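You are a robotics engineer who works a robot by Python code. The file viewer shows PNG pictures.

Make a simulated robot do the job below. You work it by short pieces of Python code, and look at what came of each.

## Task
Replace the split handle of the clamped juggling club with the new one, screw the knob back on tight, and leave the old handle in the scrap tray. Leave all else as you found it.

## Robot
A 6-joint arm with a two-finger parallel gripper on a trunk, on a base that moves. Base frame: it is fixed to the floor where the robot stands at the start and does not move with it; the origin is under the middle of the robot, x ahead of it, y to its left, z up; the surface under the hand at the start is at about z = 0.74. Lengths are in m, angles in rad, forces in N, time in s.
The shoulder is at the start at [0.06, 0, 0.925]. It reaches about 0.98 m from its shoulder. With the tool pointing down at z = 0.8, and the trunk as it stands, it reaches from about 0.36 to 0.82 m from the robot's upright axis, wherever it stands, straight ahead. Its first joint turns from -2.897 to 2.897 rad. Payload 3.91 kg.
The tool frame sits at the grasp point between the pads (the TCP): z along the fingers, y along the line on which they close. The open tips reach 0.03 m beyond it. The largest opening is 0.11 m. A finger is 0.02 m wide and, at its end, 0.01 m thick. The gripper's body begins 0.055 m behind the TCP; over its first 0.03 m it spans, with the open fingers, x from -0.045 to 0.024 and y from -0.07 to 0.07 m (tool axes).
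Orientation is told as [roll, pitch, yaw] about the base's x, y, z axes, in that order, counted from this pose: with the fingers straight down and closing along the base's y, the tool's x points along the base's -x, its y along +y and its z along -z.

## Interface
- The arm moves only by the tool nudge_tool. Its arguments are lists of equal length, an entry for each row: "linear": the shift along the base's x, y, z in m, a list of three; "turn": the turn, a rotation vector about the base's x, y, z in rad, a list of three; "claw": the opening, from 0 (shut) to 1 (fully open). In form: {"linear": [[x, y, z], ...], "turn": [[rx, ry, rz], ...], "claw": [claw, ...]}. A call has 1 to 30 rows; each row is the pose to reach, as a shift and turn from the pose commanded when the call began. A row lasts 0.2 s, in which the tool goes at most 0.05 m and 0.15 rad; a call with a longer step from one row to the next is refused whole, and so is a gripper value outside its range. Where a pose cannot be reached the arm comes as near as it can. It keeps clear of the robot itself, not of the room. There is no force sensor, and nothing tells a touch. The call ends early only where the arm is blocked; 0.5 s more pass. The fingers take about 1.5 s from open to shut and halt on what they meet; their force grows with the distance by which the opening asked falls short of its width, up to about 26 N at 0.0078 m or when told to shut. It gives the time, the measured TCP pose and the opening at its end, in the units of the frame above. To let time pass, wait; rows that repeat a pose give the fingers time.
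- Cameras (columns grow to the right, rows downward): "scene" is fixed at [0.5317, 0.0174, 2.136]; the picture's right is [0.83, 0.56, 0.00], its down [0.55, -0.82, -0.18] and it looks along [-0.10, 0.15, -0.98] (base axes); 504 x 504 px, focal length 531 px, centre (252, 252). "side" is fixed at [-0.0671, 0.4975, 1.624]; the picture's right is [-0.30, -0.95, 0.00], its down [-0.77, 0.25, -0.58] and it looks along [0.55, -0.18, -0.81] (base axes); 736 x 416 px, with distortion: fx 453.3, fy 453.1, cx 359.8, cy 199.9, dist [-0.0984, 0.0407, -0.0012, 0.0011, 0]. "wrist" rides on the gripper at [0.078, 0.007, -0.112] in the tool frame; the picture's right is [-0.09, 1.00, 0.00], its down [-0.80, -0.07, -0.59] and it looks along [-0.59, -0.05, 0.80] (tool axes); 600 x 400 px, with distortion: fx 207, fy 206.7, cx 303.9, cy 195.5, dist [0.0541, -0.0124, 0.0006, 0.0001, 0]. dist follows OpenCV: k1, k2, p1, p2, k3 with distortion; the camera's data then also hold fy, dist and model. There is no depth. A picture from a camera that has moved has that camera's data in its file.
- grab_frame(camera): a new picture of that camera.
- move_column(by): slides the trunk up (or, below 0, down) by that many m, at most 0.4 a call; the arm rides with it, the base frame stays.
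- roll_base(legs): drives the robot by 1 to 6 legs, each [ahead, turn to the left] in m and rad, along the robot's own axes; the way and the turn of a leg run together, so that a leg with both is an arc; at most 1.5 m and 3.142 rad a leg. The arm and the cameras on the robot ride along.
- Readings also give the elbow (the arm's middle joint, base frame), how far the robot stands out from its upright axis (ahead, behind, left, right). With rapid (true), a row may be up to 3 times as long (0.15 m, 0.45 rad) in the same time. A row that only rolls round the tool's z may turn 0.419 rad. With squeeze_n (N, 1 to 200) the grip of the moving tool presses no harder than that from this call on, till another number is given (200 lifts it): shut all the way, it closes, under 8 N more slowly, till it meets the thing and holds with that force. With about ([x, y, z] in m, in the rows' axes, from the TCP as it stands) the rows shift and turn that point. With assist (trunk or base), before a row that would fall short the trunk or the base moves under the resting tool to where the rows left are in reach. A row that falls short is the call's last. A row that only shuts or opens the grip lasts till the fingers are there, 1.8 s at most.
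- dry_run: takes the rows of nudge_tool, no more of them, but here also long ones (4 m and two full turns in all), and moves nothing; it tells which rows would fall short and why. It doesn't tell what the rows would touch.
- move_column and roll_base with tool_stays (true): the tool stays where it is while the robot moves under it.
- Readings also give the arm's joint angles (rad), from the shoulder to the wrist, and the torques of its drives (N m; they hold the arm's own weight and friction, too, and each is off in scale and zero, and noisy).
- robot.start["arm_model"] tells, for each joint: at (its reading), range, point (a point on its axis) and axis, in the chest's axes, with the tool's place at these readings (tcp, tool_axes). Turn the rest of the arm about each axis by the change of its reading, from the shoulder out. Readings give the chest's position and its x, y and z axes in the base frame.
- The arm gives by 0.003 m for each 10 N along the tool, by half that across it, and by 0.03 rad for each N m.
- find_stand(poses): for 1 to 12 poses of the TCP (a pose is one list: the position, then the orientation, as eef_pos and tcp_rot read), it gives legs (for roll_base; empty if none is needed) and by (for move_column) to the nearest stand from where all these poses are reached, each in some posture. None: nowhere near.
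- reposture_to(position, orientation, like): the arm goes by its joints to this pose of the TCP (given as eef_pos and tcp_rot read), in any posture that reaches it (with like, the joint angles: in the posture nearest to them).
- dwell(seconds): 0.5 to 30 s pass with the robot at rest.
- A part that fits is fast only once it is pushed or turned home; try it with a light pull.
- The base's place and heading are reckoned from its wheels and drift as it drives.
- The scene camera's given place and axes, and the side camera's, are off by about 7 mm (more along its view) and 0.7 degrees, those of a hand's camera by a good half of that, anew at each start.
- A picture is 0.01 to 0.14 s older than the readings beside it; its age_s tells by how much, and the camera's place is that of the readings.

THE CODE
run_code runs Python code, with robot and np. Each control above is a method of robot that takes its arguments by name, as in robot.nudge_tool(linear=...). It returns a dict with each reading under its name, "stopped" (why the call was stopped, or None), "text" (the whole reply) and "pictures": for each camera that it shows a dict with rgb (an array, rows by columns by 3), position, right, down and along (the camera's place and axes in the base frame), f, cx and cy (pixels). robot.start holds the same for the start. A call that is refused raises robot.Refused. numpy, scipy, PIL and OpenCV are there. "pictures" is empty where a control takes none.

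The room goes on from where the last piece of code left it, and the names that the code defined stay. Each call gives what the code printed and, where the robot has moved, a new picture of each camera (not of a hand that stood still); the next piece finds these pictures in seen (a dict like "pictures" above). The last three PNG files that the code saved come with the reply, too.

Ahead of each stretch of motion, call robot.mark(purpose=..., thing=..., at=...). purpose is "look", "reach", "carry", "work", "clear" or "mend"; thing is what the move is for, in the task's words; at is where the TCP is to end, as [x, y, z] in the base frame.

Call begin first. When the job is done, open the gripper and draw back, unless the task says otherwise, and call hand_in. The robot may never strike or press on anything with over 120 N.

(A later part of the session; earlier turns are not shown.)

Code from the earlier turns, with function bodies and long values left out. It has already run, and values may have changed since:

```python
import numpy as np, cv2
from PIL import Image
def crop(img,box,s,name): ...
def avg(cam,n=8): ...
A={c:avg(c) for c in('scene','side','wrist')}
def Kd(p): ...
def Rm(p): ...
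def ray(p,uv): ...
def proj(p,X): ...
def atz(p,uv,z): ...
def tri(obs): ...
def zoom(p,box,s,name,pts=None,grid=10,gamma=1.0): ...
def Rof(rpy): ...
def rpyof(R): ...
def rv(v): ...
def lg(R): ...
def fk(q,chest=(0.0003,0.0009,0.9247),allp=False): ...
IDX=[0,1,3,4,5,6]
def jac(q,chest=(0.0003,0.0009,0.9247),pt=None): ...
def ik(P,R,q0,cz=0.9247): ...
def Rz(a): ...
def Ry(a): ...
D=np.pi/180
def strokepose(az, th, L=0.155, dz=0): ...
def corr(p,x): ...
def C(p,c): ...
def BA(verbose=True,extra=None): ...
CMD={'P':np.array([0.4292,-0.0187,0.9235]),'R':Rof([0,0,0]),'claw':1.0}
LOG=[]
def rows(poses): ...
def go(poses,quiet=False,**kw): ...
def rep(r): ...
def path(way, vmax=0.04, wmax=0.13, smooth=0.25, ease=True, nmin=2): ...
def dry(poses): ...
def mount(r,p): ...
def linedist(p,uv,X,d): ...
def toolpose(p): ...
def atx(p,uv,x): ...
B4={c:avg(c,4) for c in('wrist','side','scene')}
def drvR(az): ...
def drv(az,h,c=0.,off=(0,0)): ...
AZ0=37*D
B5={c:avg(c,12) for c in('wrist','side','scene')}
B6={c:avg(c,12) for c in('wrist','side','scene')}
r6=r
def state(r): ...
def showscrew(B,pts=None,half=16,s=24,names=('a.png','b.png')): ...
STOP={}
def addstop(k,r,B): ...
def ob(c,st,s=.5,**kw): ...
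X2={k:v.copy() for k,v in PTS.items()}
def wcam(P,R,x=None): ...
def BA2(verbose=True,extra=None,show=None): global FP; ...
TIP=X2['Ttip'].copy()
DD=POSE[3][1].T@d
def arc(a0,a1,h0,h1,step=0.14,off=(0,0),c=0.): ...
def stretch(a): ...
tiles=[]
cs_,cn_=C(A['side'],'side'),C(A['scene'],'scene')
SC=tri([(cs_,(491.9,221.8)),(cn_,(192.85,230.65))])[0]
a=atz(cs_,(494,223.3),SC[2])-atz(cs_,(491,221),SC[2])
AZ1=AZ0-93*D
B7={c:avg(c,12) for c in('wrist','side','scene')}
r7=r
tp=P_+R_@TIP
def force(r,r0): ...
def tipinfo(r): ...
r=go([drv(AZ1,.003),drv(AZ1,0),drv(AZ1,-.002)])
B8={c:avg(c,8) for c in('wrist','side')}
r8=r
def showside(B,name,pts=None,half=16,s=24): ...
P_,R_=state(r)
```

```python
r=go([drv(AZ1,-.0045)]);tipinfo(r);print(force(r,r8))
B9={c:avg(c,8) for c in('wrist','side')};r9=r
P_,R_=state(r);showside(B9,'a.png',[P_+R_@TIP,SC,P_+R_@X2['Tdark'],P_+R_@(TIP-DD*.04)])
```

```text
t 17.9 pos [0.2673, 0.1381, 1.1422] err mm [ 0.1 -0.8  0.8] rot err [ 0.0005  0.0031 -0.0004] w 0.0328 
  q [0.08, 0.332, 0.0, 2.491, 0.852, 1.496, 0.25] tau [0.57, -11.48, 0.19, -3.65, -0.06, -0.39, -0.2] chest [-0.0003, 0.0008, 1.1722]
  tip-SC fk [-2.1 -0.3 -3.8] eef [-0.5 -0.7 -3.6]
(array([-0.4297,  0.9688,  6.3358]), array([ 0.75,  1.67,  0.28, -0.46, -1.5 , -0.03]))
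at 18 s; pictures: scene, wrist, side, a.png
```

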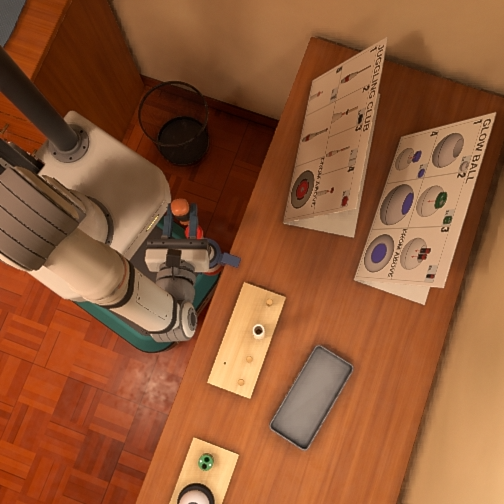

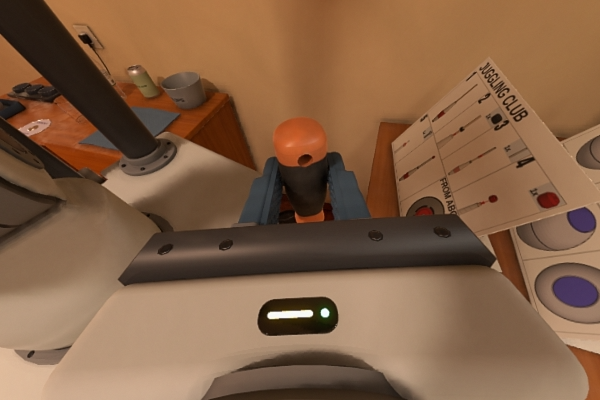

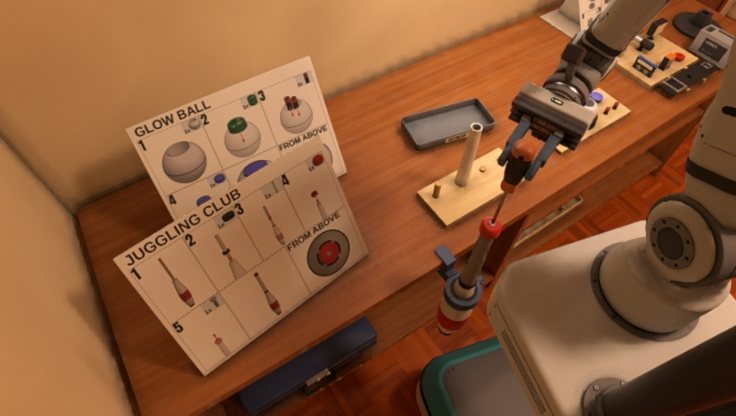

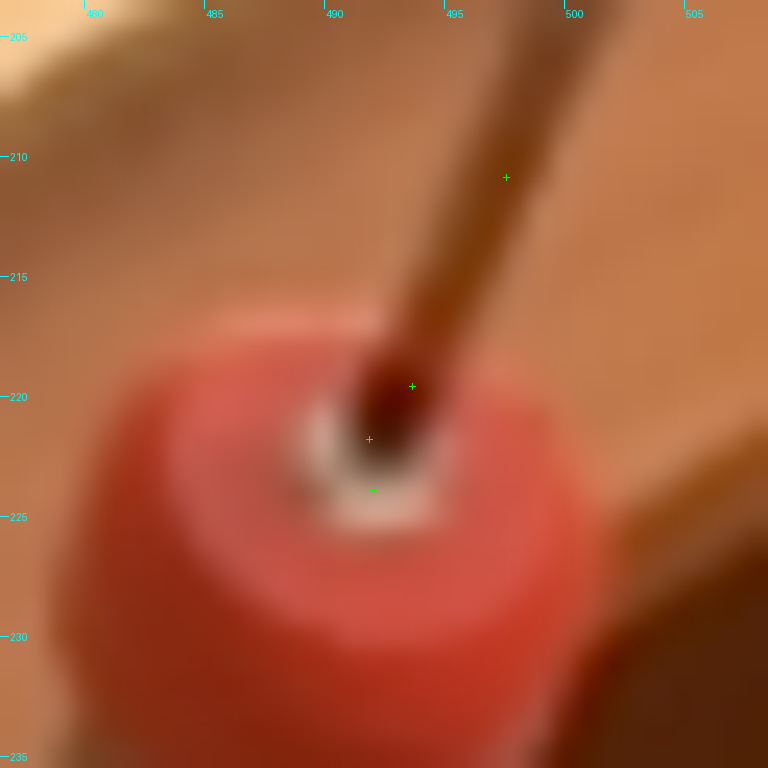

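```python
r=go(arc(AZ1,AZ0,-.0047,-.0047,step=.12));tipinfo(r);print(force(r,r6))
B10={c:avg(c,8) for c in('wrist','side','scene')};r10=r
P_,R_=state(r);showscrew(B10,[P_+R_@TIP,SC,P_+R_@X2['Tdark'],P_+R_@(TIP-DD*.04)])
def grip(Bs,name='c.png'):
    im=np.hstack([B['wrist']['rgb'][105:230,260:345] for B in Bs]);zoom(im,(0,0,im.shape[1],im.shape[0]),4,name,gamma=.6,grid=0)
grip((B6,B9,B10))
```

```text
t 21.5 pos [0.2724, 0.1585, 1.1426] err mm [0.1 0.2 1.4] rot err [-0.0048  0.0003  0.0053] w 0.0328 
  q [-0.642, 0.539, 0.0, 2.059, -0.007, 1.833, -0.003] tau [-0.39, -17.26, 0.12, -4.63, 0.34, 0.21, -0.27] chest [-0.0, 0.0012, 1.172]
  tip-SC fk [ 0.5 -0.6 -3.8] eef [ 0.1 -0.7 -3.2]
(array([ 1.5001, -0.3774,  5.2586]), array([-0.79,  2.44,  0.35,  0.35, -0.88, -0.17]))
at 21 s; pictures: scene, wrist, side, a.png, b.png, c.png
```

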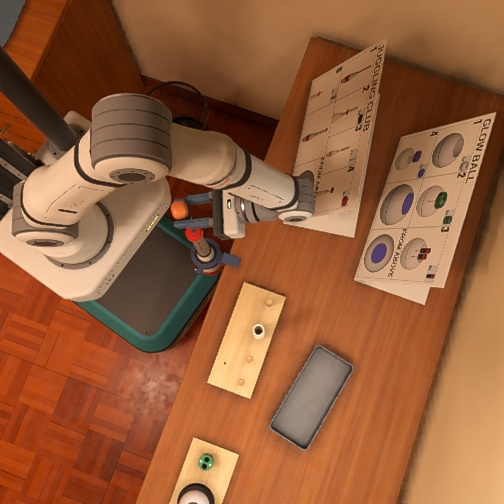

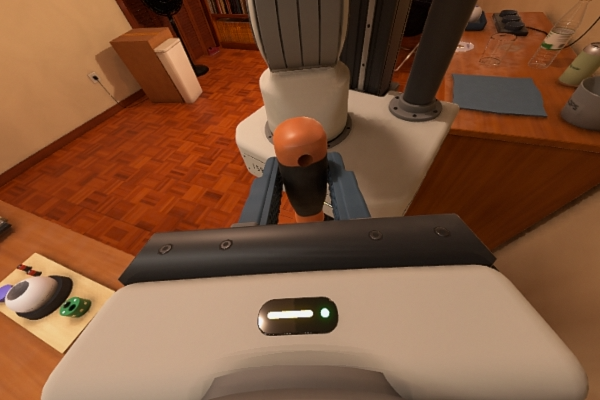

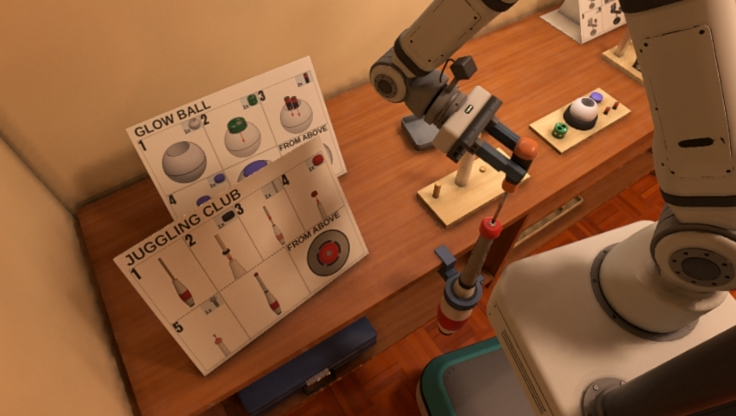

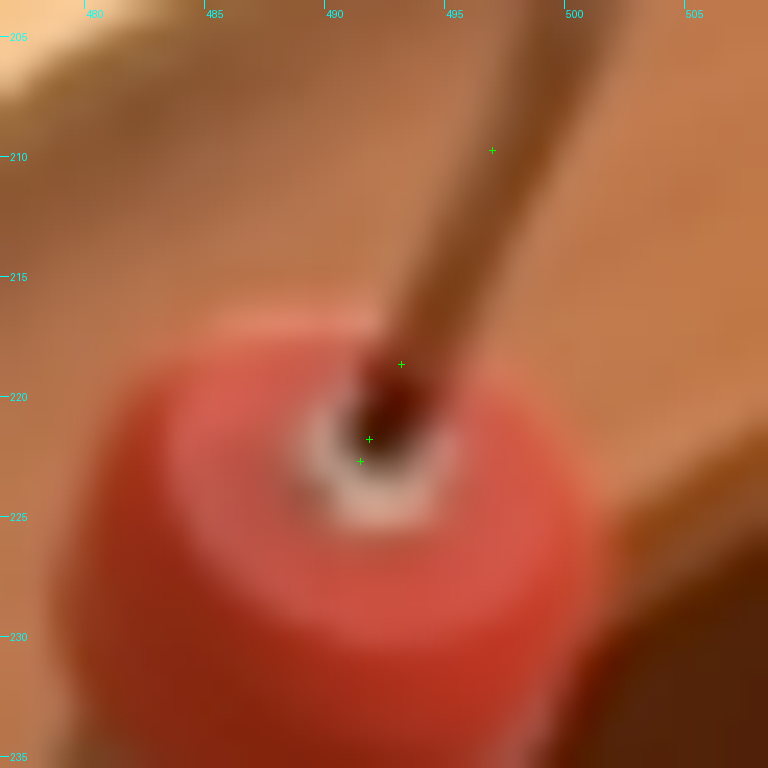

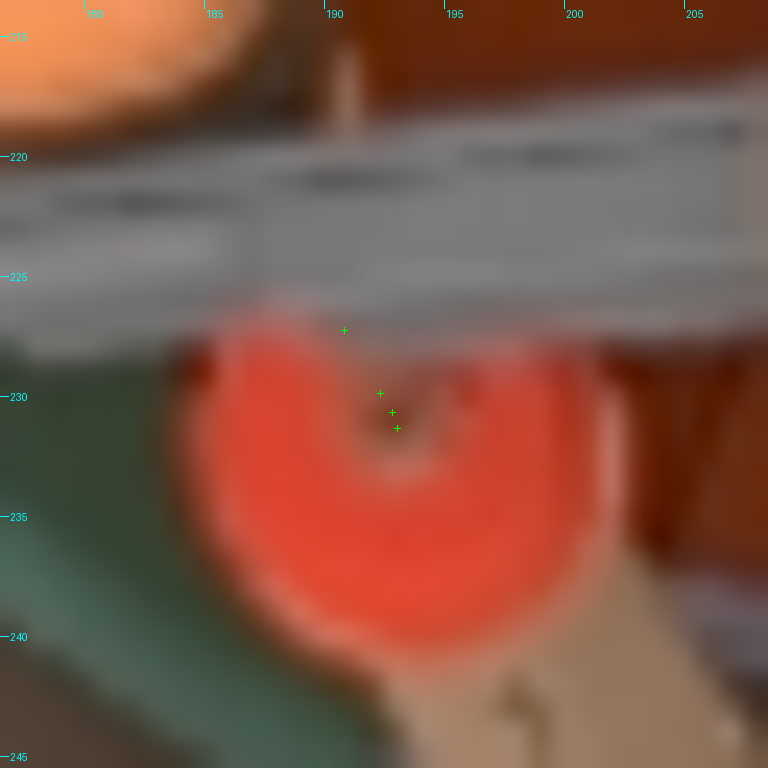

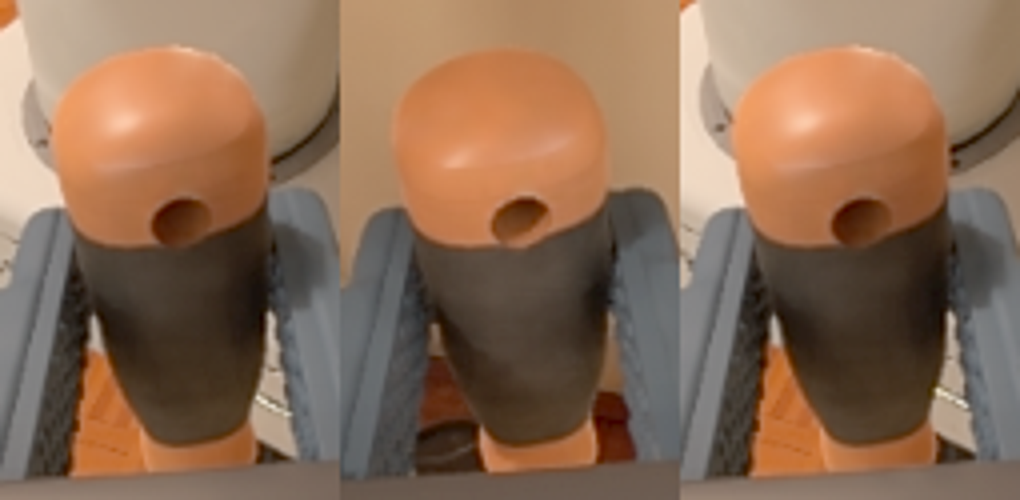

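```python
AZ2=AZ1+np.pi
r=go(arc(AZ0,AZ2,-.0047,-.0045,step=.13));tipinfo(r);r11=r
B11={c:avg(c,8) for c in('wrist','side','scene')}
def back(a0,a1,h0,h1,step=.145):
    # lift out, swing back, hover
    pp=[drv(a0,h0+.004),drv(a0,h0+.009)]
    return pp+arc(a0,a1,h0+.011,h1,step)
r=go(back(AZ2,AZ1,-.0045,.007));tipinfo(r);r12=r
B12={c:avg(c,12) for c in('wrist','side')}
def heads(Bs,name,c='side'):
    box=(214,231,484,500) if c=='side' else (223,239,185,201)
    t=np.hstack([cv2.resize((255*(B[c]['rgb'][box[0]:box[1],box[2]:box[3]]/255.)**.7).astype(np.uint8),None,fx=20,fy=20,interpolation=cv2.INTER_CUBIC) for B in Bs])
    Image.fromarray(t).save(name)
heads((B7,B12),'a.png');heads((B5,B10,B11),'b.png','scene');grip((B6,B11,B12))
print(B7['side']['rgb'][218:228,487:497,1]);print(B12['side']['rgb'][218:228,487:497,1])
```

```text
t 24.7 pos [0.2529, 0.1623, 1.1418] err mm [-1.  -0.8  0.4] rot err [-0.0045 -0.0097  0.0056] w 0.0328 
  q [-1.323, 0.358, 0.0, 2.442, -0.805, 1.527, -0.251] tau [0.45, -13.74, 0.26, -3.48, 0.1, 0.0, -0.28] chest [-0.0003, 0.0012, 1.172]
  tip-SC fk [ 0.5 -0.3 -4.2] eef [ 0.7 -1.5 -3.9]
t 30.3 pos [0.2672, 0.1388, 1.152] err mm [-0.  -0.1 -0.9] rot err [-0.0012 -0.0015  0.004 ] w 0.0328 
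  q [0.077, 0.298, 0.0, 2.487, 0.848, 1.515, 0.274] tau [0.09, -13.82, 0.26, -3.76, 0.43, 1.07, -0.12] chest [0.0001, 0.0012, 1.172]
  tip-SC fk [-0.6 -0.2  6.1] eef [ 0.2 -0.3  6.1]
[[ 73  69  67  66  69  44   7   4  31  72]
 [ 61  59  59  62  71  62  27  24  46  73]
 [ 59  60  65  78  91  96  66  65  62  64]
 [ 57  61  76  96  68  73  78  92  74  60]
 [ 57  62  82 107  83  68  66  94  86  64]
 [ 55  57  72 101 116 134 101  94  83  64]
 [ 54  53  55  81 129 152 145 122  79  58]
 [ 53  54  56  76 111 132 130 105  73  57]
 [ 54  54  56  61  68  68  65  59  56  54]
 [ 54  55  54  53  56  54  53  52  52  53]]
[[ 73  70  68  68  70  53  12   5  32  71]
 [ 61  60  61  65  75  72  47  34  48  72]
 [ 59  60  66  85 106 108  95  76  63  64]
 [ 57  61  78 108 101  84  76 100  74  60]
 [ 56  63  85 117  95 123  87 101  88  65]
 [ 54  58  72 107 131 147  97 100  89  65]
 [ 53  55  56  78 124 156 143 115  75  58]
 [ 53  53  54  68 103 135 136 106  69  56]
 [ 54  53  54  57  65  73  76  68  57  54]
 [ 54  54  53  51  54  54  54  53  52  53]]
at 30 s; pictures: scene, wrist, side, a.png, b.png, c.png
```

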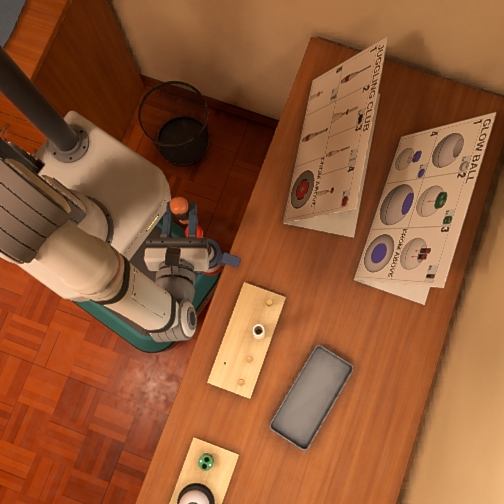

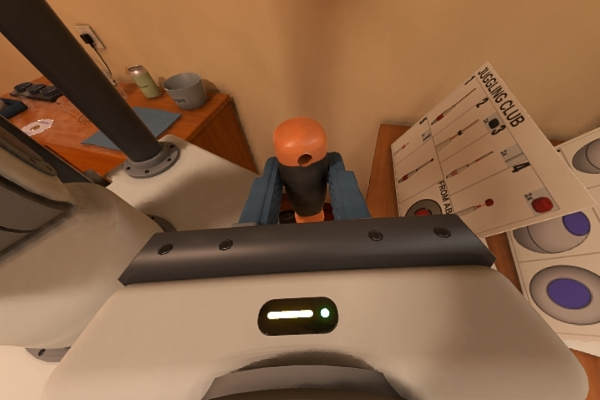

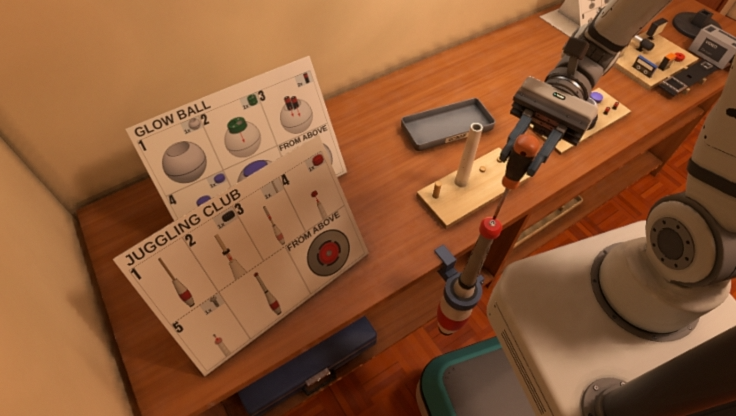

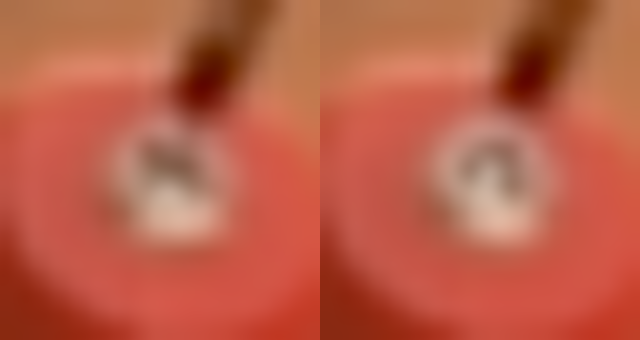

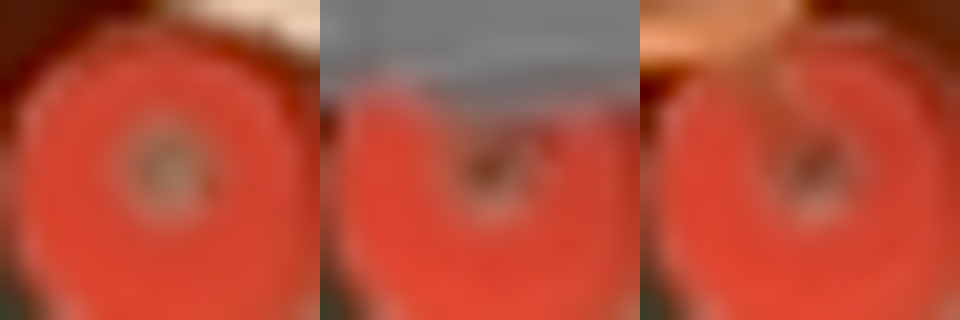

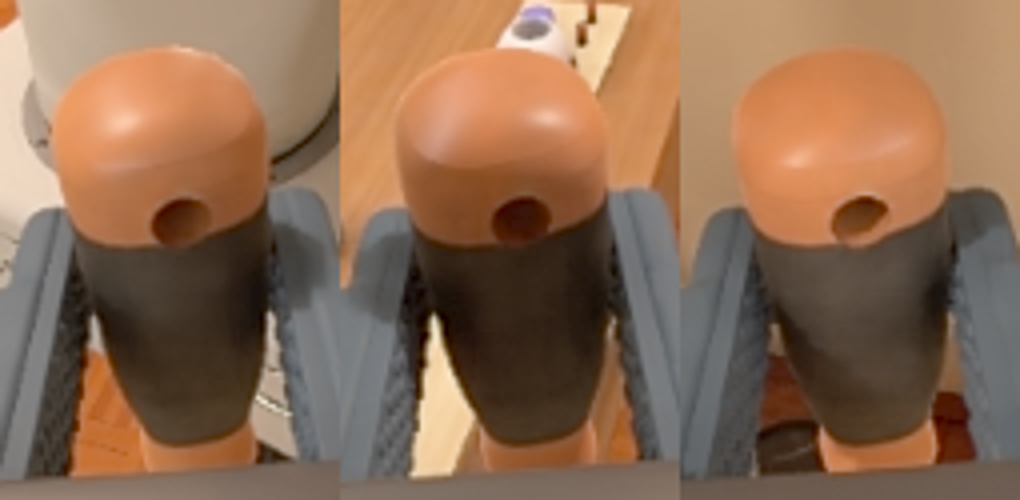

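```python
HIST=[]
def stroke(a0,a1,h0,h1,off=(0,0),step=.14):
    pp=[drv(a0,h0+.006,0,off),drv(a0,h0+.002,0,off),drv(a0,h0,0,off)]+arc(a0,a1,h0,h1,step,off)
    r=go(pp,quiet=True);P1,R1=state(r);P2,R2=np.array(r['eef_pos']),Rof(r['tcp_rot'])
    tp=(P1+R1@TIP+P2+R2@TIP)/2-SC;F=(1.12-r['joint torques'][5])/.22
    print('stroke end h %.1f tip'%(h1*1000),(tp*1000).round(1),'F %.1f'%F,'tau',r['joint torques'],'w',r['gripper_width'],'t',r['time'])
    return r,F,tp
def ret(a0,a1,h0,h1):
    r=go(back(a0,a1,h0,h1),quiet=True);B={c:avg(c,10) for c in('wrist','side')};HIST.append(B);return r,B
HIST=[B7,B12]
r,F_,tp=stroke(AZ1,AZ2,-.0045,-.0042)
r,B=ret(AZ2,AZ1,-.0042,.009)
heads(HIST,'a.png');grip((B7,B))
print(B['side']['rgb'][218:228,487:497,1])
```

```text
stroke end h -4.2 tip [ 0.4  0.3 -2.9] F 5.0 tau [0.37, -13.66, 0.08, -3.47, -0.14, 0.02, -0.18] w 0.0328 t 36.3
[[ 73  70  68  68  71  52  17   8  36  76]
 [ 61  61  61  67  77  75  53  43  53  72]
 [ 59  60  68  90 110 109  92  85  69  62]
 [ 56  61  77 100  78  76  73 106  86  61]
 [ 56  61  82 113  89 124  84  89  87  65]
 [ 54  58  66  96 123 145  89  86  83  64]
 [ 53  54  48  54  83 114  99  82  65  57]
 [ 52  52  49  36  34  48  48  48  52  53]
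 [ 53  52  52  47  39  38  38  44  51  52]
 [ 52  52  52  51  52  53  51  49  51  52]]
at 42 s; pictures: scene, wrist, side, a.png, c.png
```

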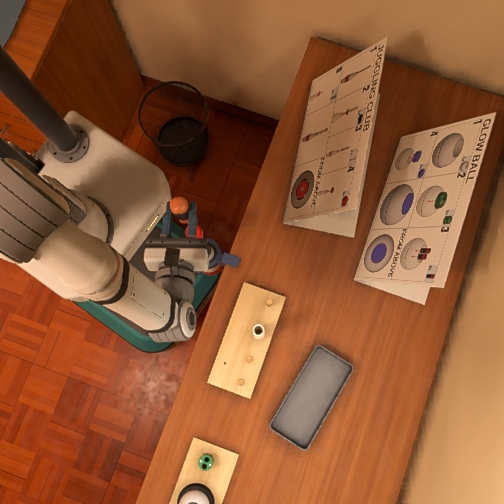

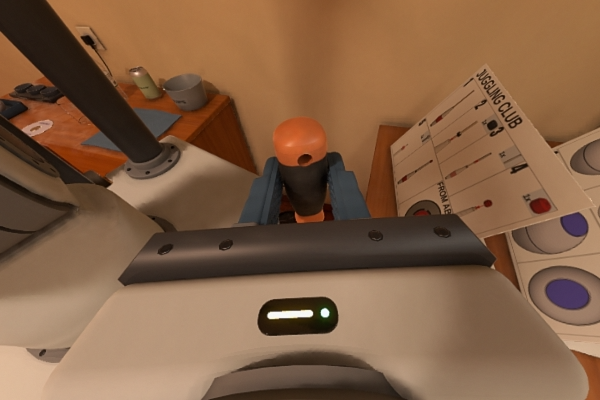

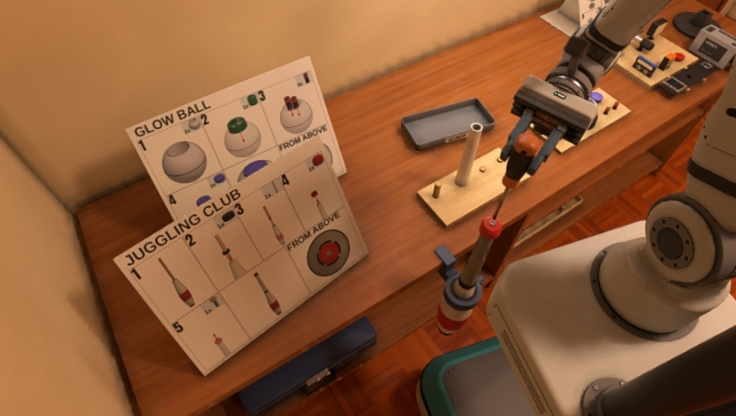

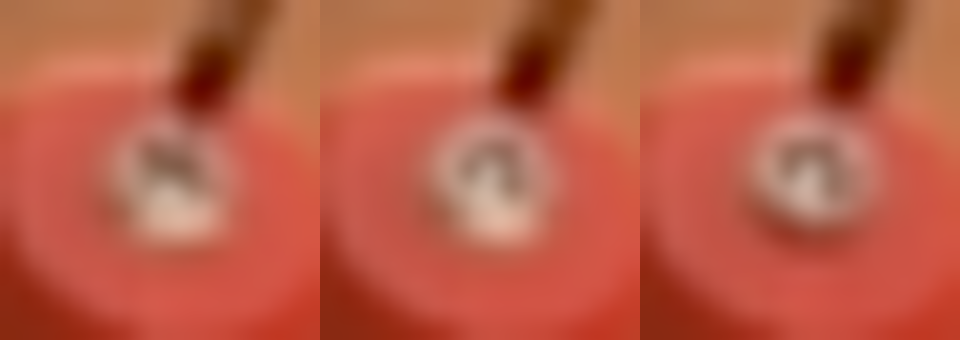

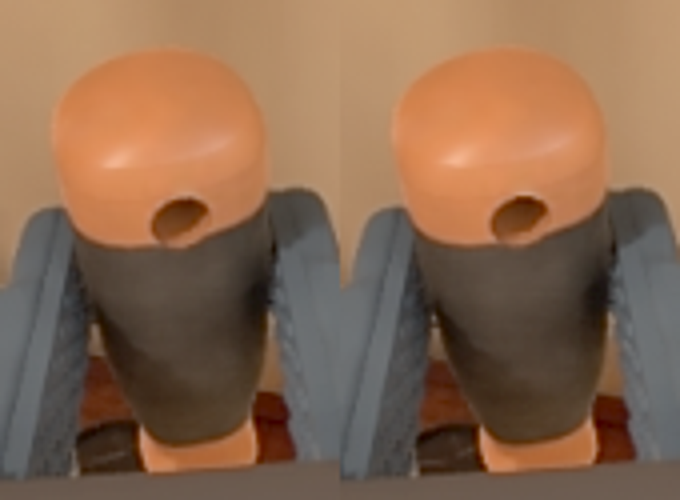

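```python
h=-.0041
r,F_,tp=stroke(AZ1,AZ2,h,h+.0004);h+=.0004
r,B=ret(AZ2,AZ1,h,h+.013)
heads(HIST[-4:],'a.png')
print(B['side']['rgb'][217:228,487:497,1])
```

```text
stroke end h -3.7 tip [ 0.3 -0.6 -3.2] F 5.2 tau [0.16, -12.93, 0.28, -3.78, -0.03, -0.03, -0.16] w 0.0327 t 47.9
[[ 98 100  97  93  99 100  51  10  10  40]
 [ 73  71  69  67  70  70  54  33  38  64]
 [ 61  60  62  72  80  77  75  64  62  72]
 [ 58  60  74 104 117 110 106  93  70  62]
 [ 56  60  83 114  88  84  92 105  86  62]
 [ 54  58  82 122 104 123  96 101  94  66]
 [ 51  54  61  89 120 138 116 112  89  63]
 [ 51  51  46  50  79 105 101  84  64  57]
 [ 50  50  49  42  44  50  53  51  53  53]
 [ 52  51  51  48  45  41  44  47  52  53]
 [ 52  52  50  48  47  49  51  48  51  52]]
at 54 s; pictures: scene, wrist, side, a.png
```

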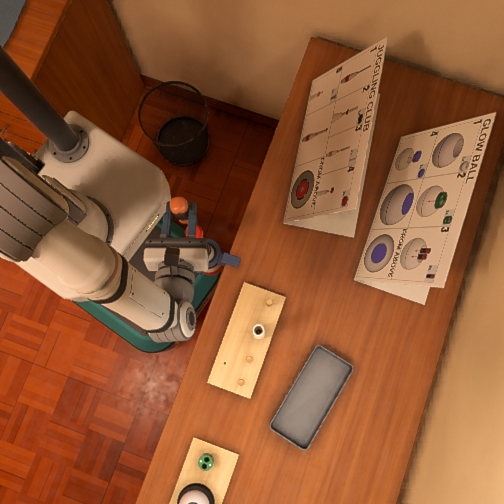

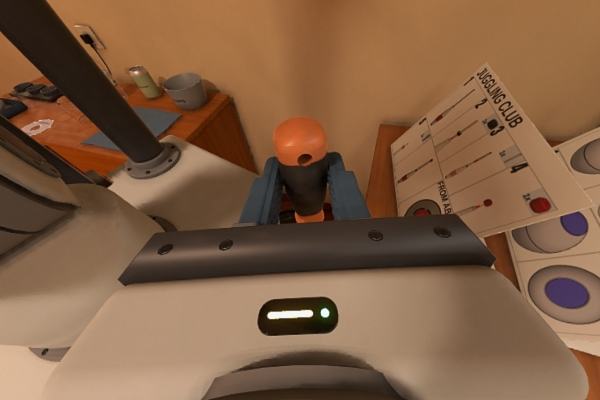

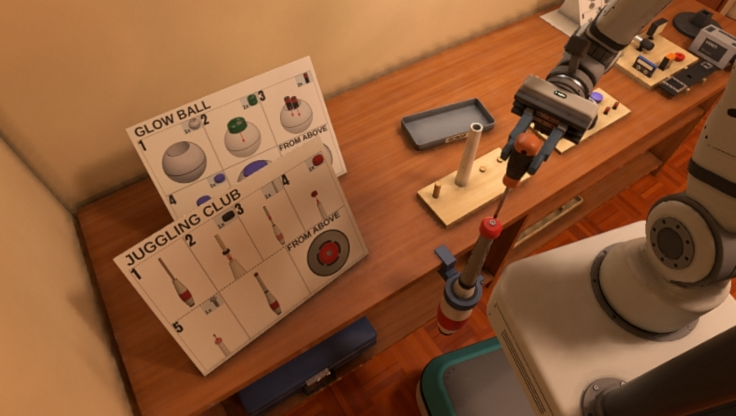

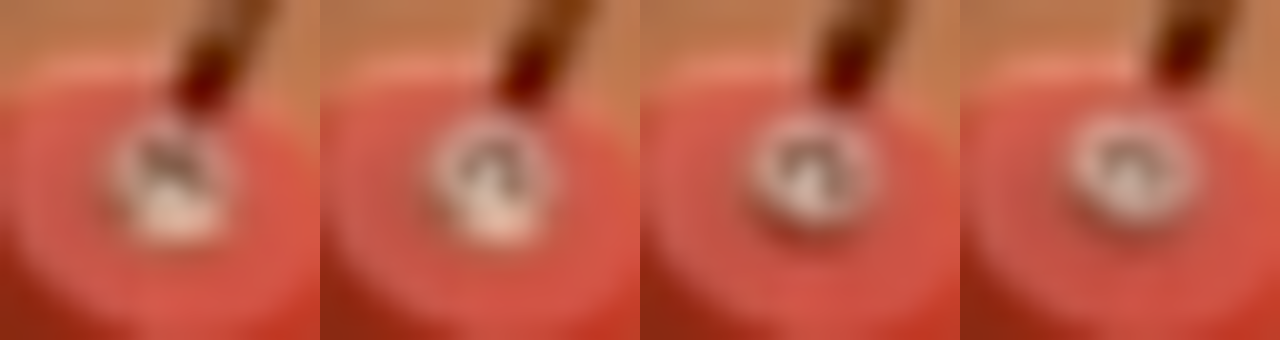

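```python
def headpos(B,c0):
    im=B['side']['rgb'].astype(float);g=im[...,1]+im[...,2]-0.62*im[...,0]
    u0,v0=c0
    for it in range(5):
        vv,uu=np.mgrid[205:232,482:503];w=np.clip(g[205:232,482:503]-np.median(g[226:229,487:497])-12,0,50)*(np.hypot(uu-u0,vv-v0)<4.2)
        u0,v0=(w*uu).sum()/w.sum(),(w*vv).sum()/w.sum()
    return np.array([u0,v0])
HP=[headpos(B,(492,222)) for B in HIST];print(np.array(HP))
for i in range(2):
    r,F_,tp=stroke(AZ1,AZ2,h,h+.0004);h+=.0004
    if not 2.5<F_<10: print('load changed');break
    r,B=ret(AZ2,AZ1,h,h+.013);HP.append(headpos(B,HP[-1]));print(len(HP)-1,HP[-1],HP[-1]-HP[-2])
    if abs(HP[-1]-HP[-2]).max()>.4: break
heads(HIST[-4:],'a.png')
```

```text
[[492.0256 222.5273]
 [492.0732 222.4438]
 [492.1858 221.6975]
 [492.2331 221.629 ]]
stroke end h -3.3 tip [ 0.  -0.2 -2.1] F 5.0 tau [-0.29, -12.99, 0.23, -4.34, 0.07, 0.03, -0.16] w 0.0327 t 59.5
4 [492.3341 221.4326] [ 0.1009 -0.1964]
stroke end h -2.9 tip [ 0.1 -0.  -1.6] F 8.5 tau [0.4, -12.16, 0.33, -3.12, 0.39, -0.74, -0.28] w 0.0327 t 71.1
5 [492.3585 221.3206] [ 0.0245 -0.112 ]
at 77 s; pictures: scene, wrist, side, a.png
```

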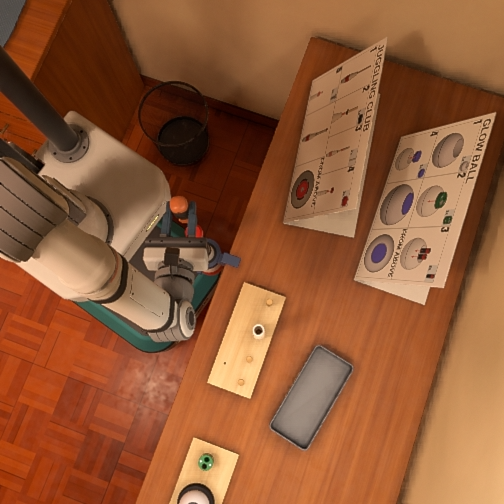

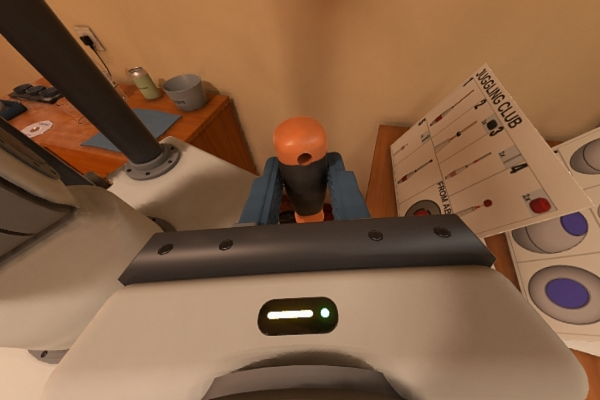

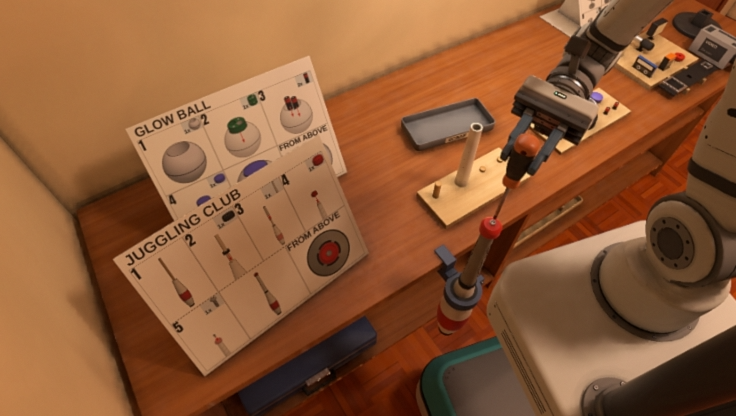

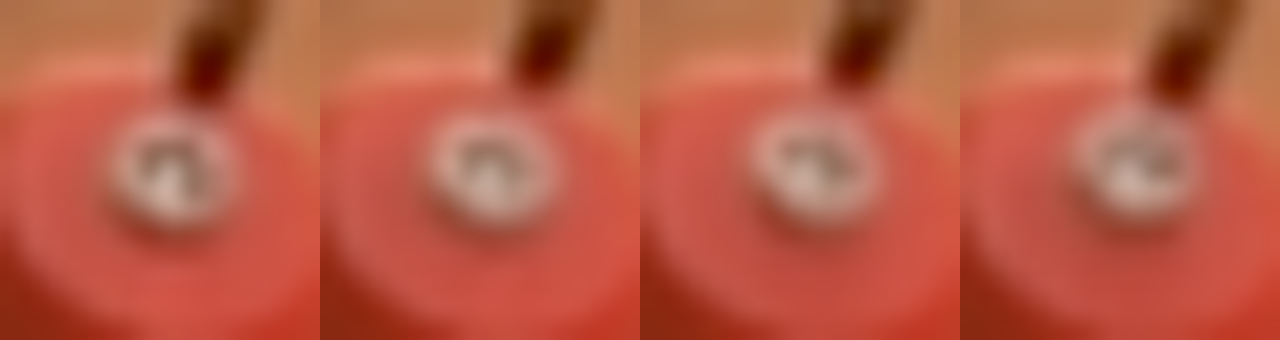

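```python
tipinfo(r);rep(r)
grip((B7,HIST[-2],HIST[-1]))
def shift(a,b,box):
    A_=cv2.cvtColor(a[box[1]:box[3],box[0]:box[2]],cv2.COLOR_RGB2GRAY).astype(np.float32);B_=cv2.cvtColor(b[box[1]:box[3],box[0]:box[2]],cv2.COLOR_RGB2GRAY).astype(np.float32)
    W_=np.eye(2,3,dtype=np.float32)
    cc,W_=cv2.findTransformECC(A_,B_,W_,cv2.MOTION_TRANSLATION,(cv2.TERM_CRITERIA_COUNT|cv2.TERM_CRITERIA_EPS,100,1e-6),None,1)
    return W_[:,2].round(2),round(cc,3)
for B in HIST[1:]:
    print(shift(B7['wrist']['rgb'],B['wrist']['rgb'],(288,148,320,174)),shift(B7['wrist']['rgb'],B['wrist']['rgb'],(296,206,320,221)))
P_,R_=state(r);showside(HIST[-1],'a.png',[P_+R_@TIP,SC,P_+R_@X2['Tdark'],P_+R_@(TIP-DD*.04)])
for c,rr in LOG[-12:]: print(rr['time'],((np.array(rr['eef_pos'])-c['P'])*1000).round(1),(lg(Rof(rr['tcp_rot'])@c['R'].T)*1000).round(1),((state(rr)[0]+state(rr)[1]@TIP-c['P']-c['R']@TIP)*1000).round(1))
```

```text
tip-SC fk [-0.5  0.2  9.1] eef [ 0.3 -1.3  9.9]
t 76.8 pos [0.2675, 0.1376, 1.1558] err mm [ 0.3 -1.3 -0.2] rot err [ 0.0004 -0.0004  0.002 ] w 0.0327 
  q [0.079, 0.29, 0.0, 2.487, 0.85, 1.522, 0.279] tau [-0.19, -12.68, 0.44, -4.16, 0.29, 1.23, -0.08] chest [-0.0, 0.0012, 1.172]
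(array([-0.04, -0.28], dtype=float32), 0.985) (array([-0.07, -0.08], dtype=float32), 0.999)
(array([-0.15, -0.32], dtype=float32), 0.975) (array([-0.09, -0.31], dtype=float32), 0.993)
(array([-0.21, -0.68], dtype=float32), 0.993) (array([-0.11, -0.39], dtype=float32), 0.991)
(array([-0.34, -0.73], dtype=float32), 0.986) (array([-0.11, -0.57], dtype=float32), 0.995)
(array([-0.35, -1.27], dtype=float32), 0.967) (array([-0.18, -0.55], dtype=float32), 0.992)
17.9 [ 0.1 -0.8  0.8] [ 0.5  3.1 -0.4] [-2.1 -0.3  0.7]
21.5 [0.1 0.2 1.4] [-4.8  0.3  5.3] [ 0.5 -0.6  0.9]
24.7 [-1.  -0.8  0.4] [-4.5 -9.7  5.6] [ 0.5 -0.3  0.3]
30.3 [-0.  -0.1 -0.9] [-1.2 -1.5  4. ] [-0.6 -0.2 -0.9]
36.3 [-0.2  0.6  1.6] [-1.  -2.4  3.2] [0.4 0.2 0.8]
41.9 [-0.  -2.1 -0.4] [ 2.9 -2.1  2.4] [ 0.5 -0.  -0.9]
47.9 [-0.8 -1.8  0.5] [ 0.9 -3.4  0.9] [0.8 0.3 0.5]
53.6 [-0.8 -1.   0.2] [-2.2 -3.6  3.2] [ 0.5 -0.9 -0.8]
59.5 [-0.4 -0.1  1.3] [-6.  -0.5  1.8] [0.3 0.6 1. ]
65.2 [-0.4 -2.8  0.8] [ 1.7 -2.2 -0.6] [ 0.7 -0.8 -0. ]
71.1 [-1.6  0.7  1.5] [-5.9 -9.4 -1.2] [0.2 0.2 0.9]
76.8 [ 0.3 -1.3 -0.2] [ 0.4 -0.4  2. ] [-0.5  0.2 -1. ]
at 77 s; pictures: c.png, a.png
```

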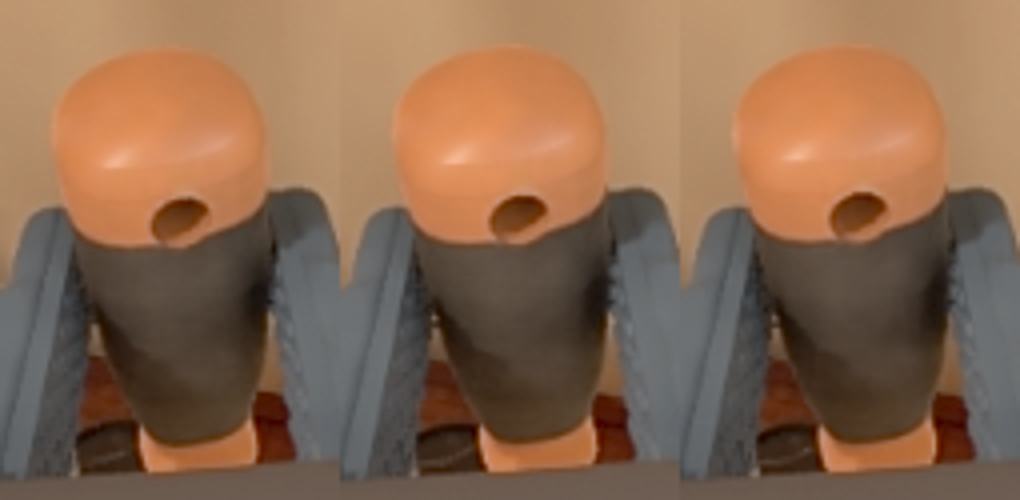

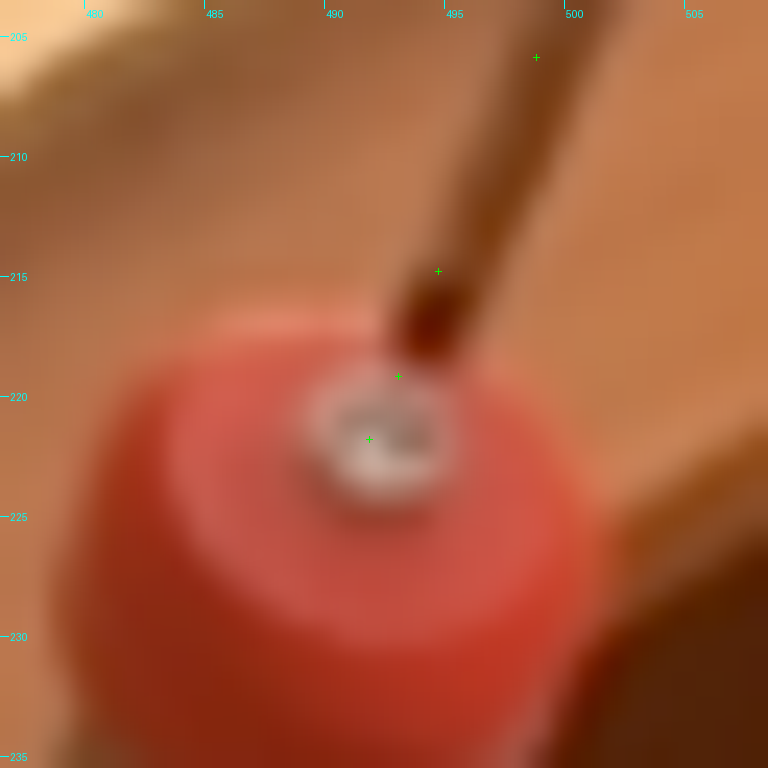

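```python
def loosen(n):
    global h,r,F_,B
    for i in range(n):
        h+=np.clip((F_-5)/8000,-.0004,.0006)
        r,F_,tp=stroke(AZ1,AZ2,h,h+.0005);h+=.0005
        if not 2.<F_<11: print('load changed');return
        r,B=ret(AZ2,AZ1,h,h+.013);HP.append(headpos(B,HP[-1]));print(len(HP)-1,HP[-1],HP[-1]-HP[-2],shift(B7['wrist']['rgb'],B['wrist']['rgb'],(288,148,320,174)))
        if abs(HP[-1]-HP[-2]).max()>.45 or HP[-1][1]-HP[-2][1]>-.05: print('rise changed');return
loosen(2)
heads(HIST[-4:],'a.png')
```

```text
stroke end h -2.0 tip [-0.  -1.3 -0.9] F 5.6 tau [0.46, -13.5, 0.12, -3.84, 0.37, -0.12, -0.26] w 0.0325 t 82.8
6 [492.3605 221.2181] [ 0.002  -0.1025] (array([-0.44, -1.31], dtype=float32), 0.956)
stroke end h -1.4 tip [0. 0. 0.] F 5.3 tau [0.56, -13.25, 0.21, -3.57, 0.08, -0.05, -0.3] w 0.0325 t 94.1
7 [492.5286 220.9524] [ 0.1681 -0.2657] (array([-0.56, -1.44], dtype=float32), 0.958)
at 100 s; pictures: scene, wrist, side, a.png
```

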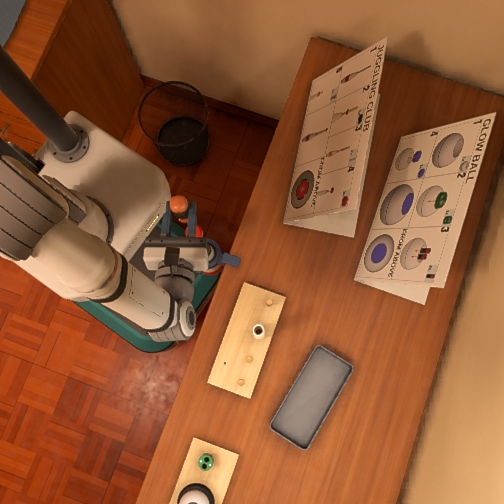

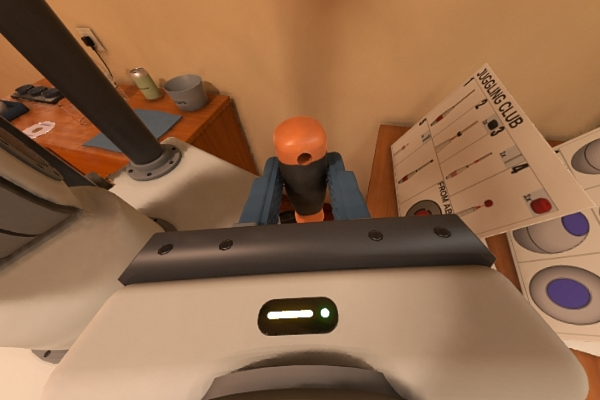

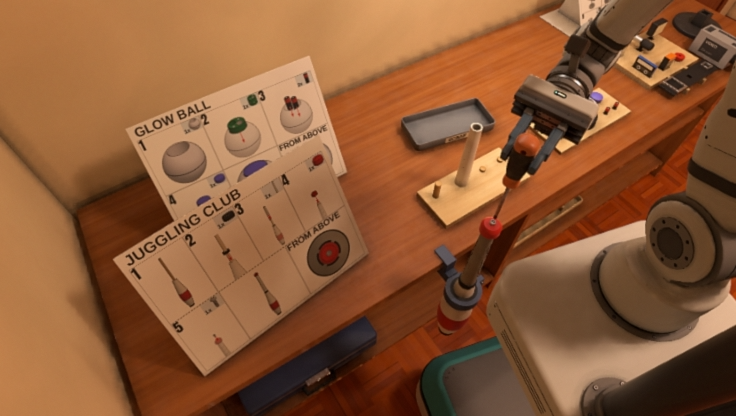

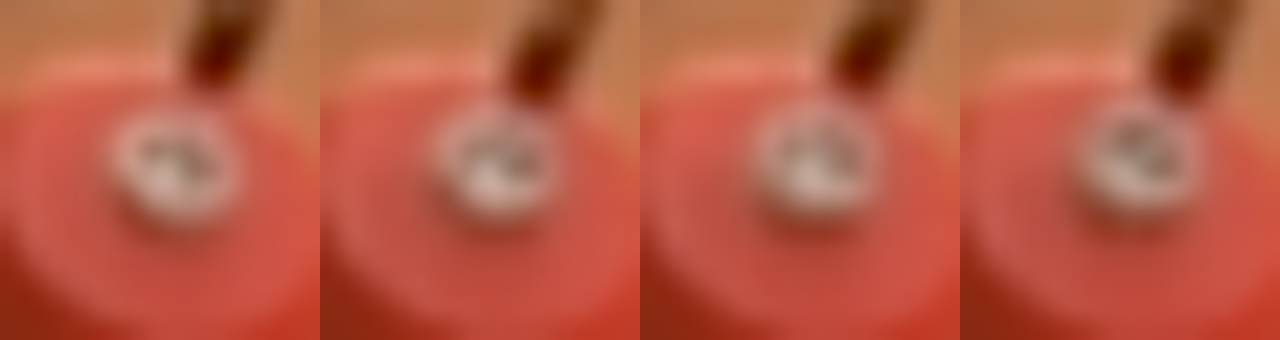

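```python
loosen(3)
heads(HIST[-4:],'a.png');grip((B7,HIST[-1]))
```

```text
stroke end h -0.8 tip [ 0.7 -1.9  0.4] F 5.5 tau [0.72, -13.46, 0.28, -3.83, 0.31, -0.1, -0.25] w 0.0325 t 105.8
8 [492.5337 220.7346] [ 0.0051 -0.2179] (array([-0.58, -1.75], dtype=float32), 0.995)
stroke end h -0.3 tip [ 0.5 -1.1  1.4] F 5.9 tau [-0.3, -13.44, 0.44, -3.9, -0.02, -0.17, -0.16] w 0.0325 t 117.4
9 [492.6274 220.6499] [ 0.0937 -0.0847] (array([-0.7 , -1.95], dtype=float32), 0.995)
stroke end h 0.3 tip [ 0.1 -1.6  1.6] F 6.4 tau [0.14, -13.57, 0.15, -3.27, -0.12, -0.29, -0.09] w 0.0325 t 129.1
10 [492.5672 220.4684] [-0.0602 -0.1815] (array([-0.76, -2.2 ], dtype=float32), 0.986)
at 135 s; pictures: scene, wrist, side, a.png, c.png
```

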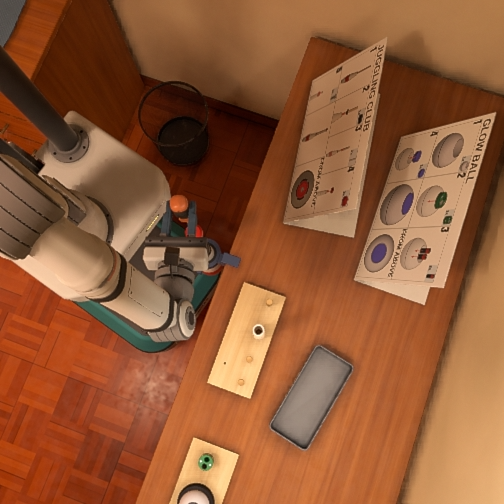

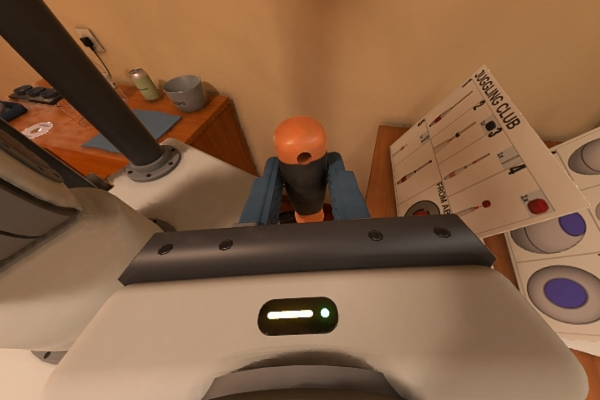

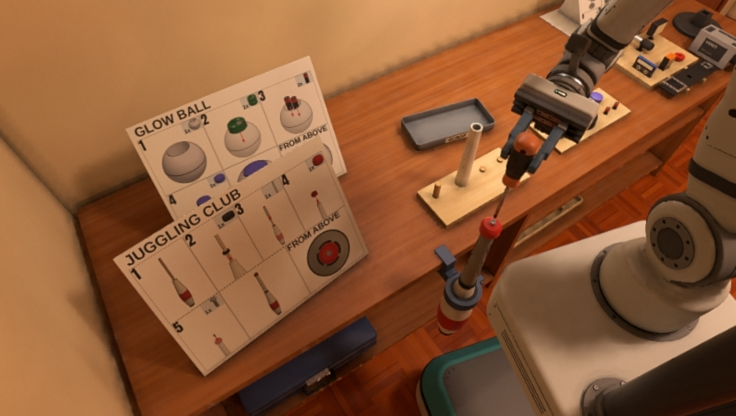

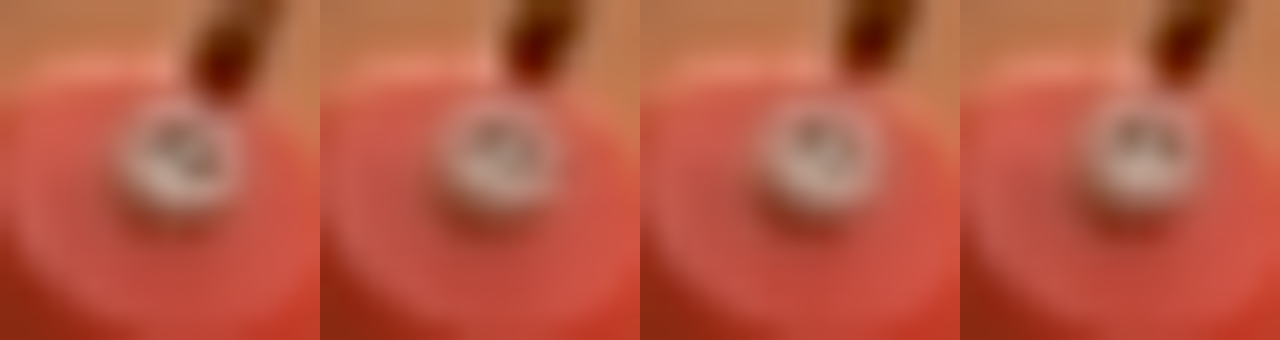

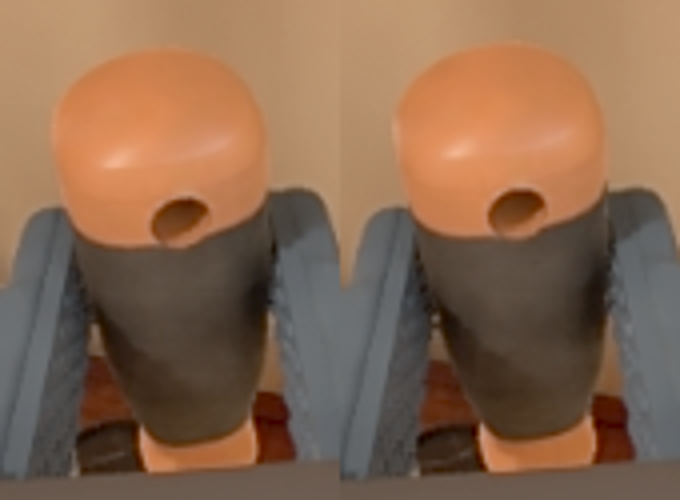

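```python
loosen(3)
heads(HIST[-4:],'a.png');grip((B7,HIST[-1]))
```

```text
stroke end h 1.0 tip [ 0.6 -1.2  1.9] F 5.1 tau [0.02, -13.01, 0.28, -3.27, 0.13, 0.0, -0.19] w 0.0325 t 140.6
11 [492.6898 220.7011] [0.1226 0.2327] (array([-0.89, -2.09], dtype=float32), 0.993)
rise changed
at 146 s; pictures: scene, wrist, side, a.png, c.png
```

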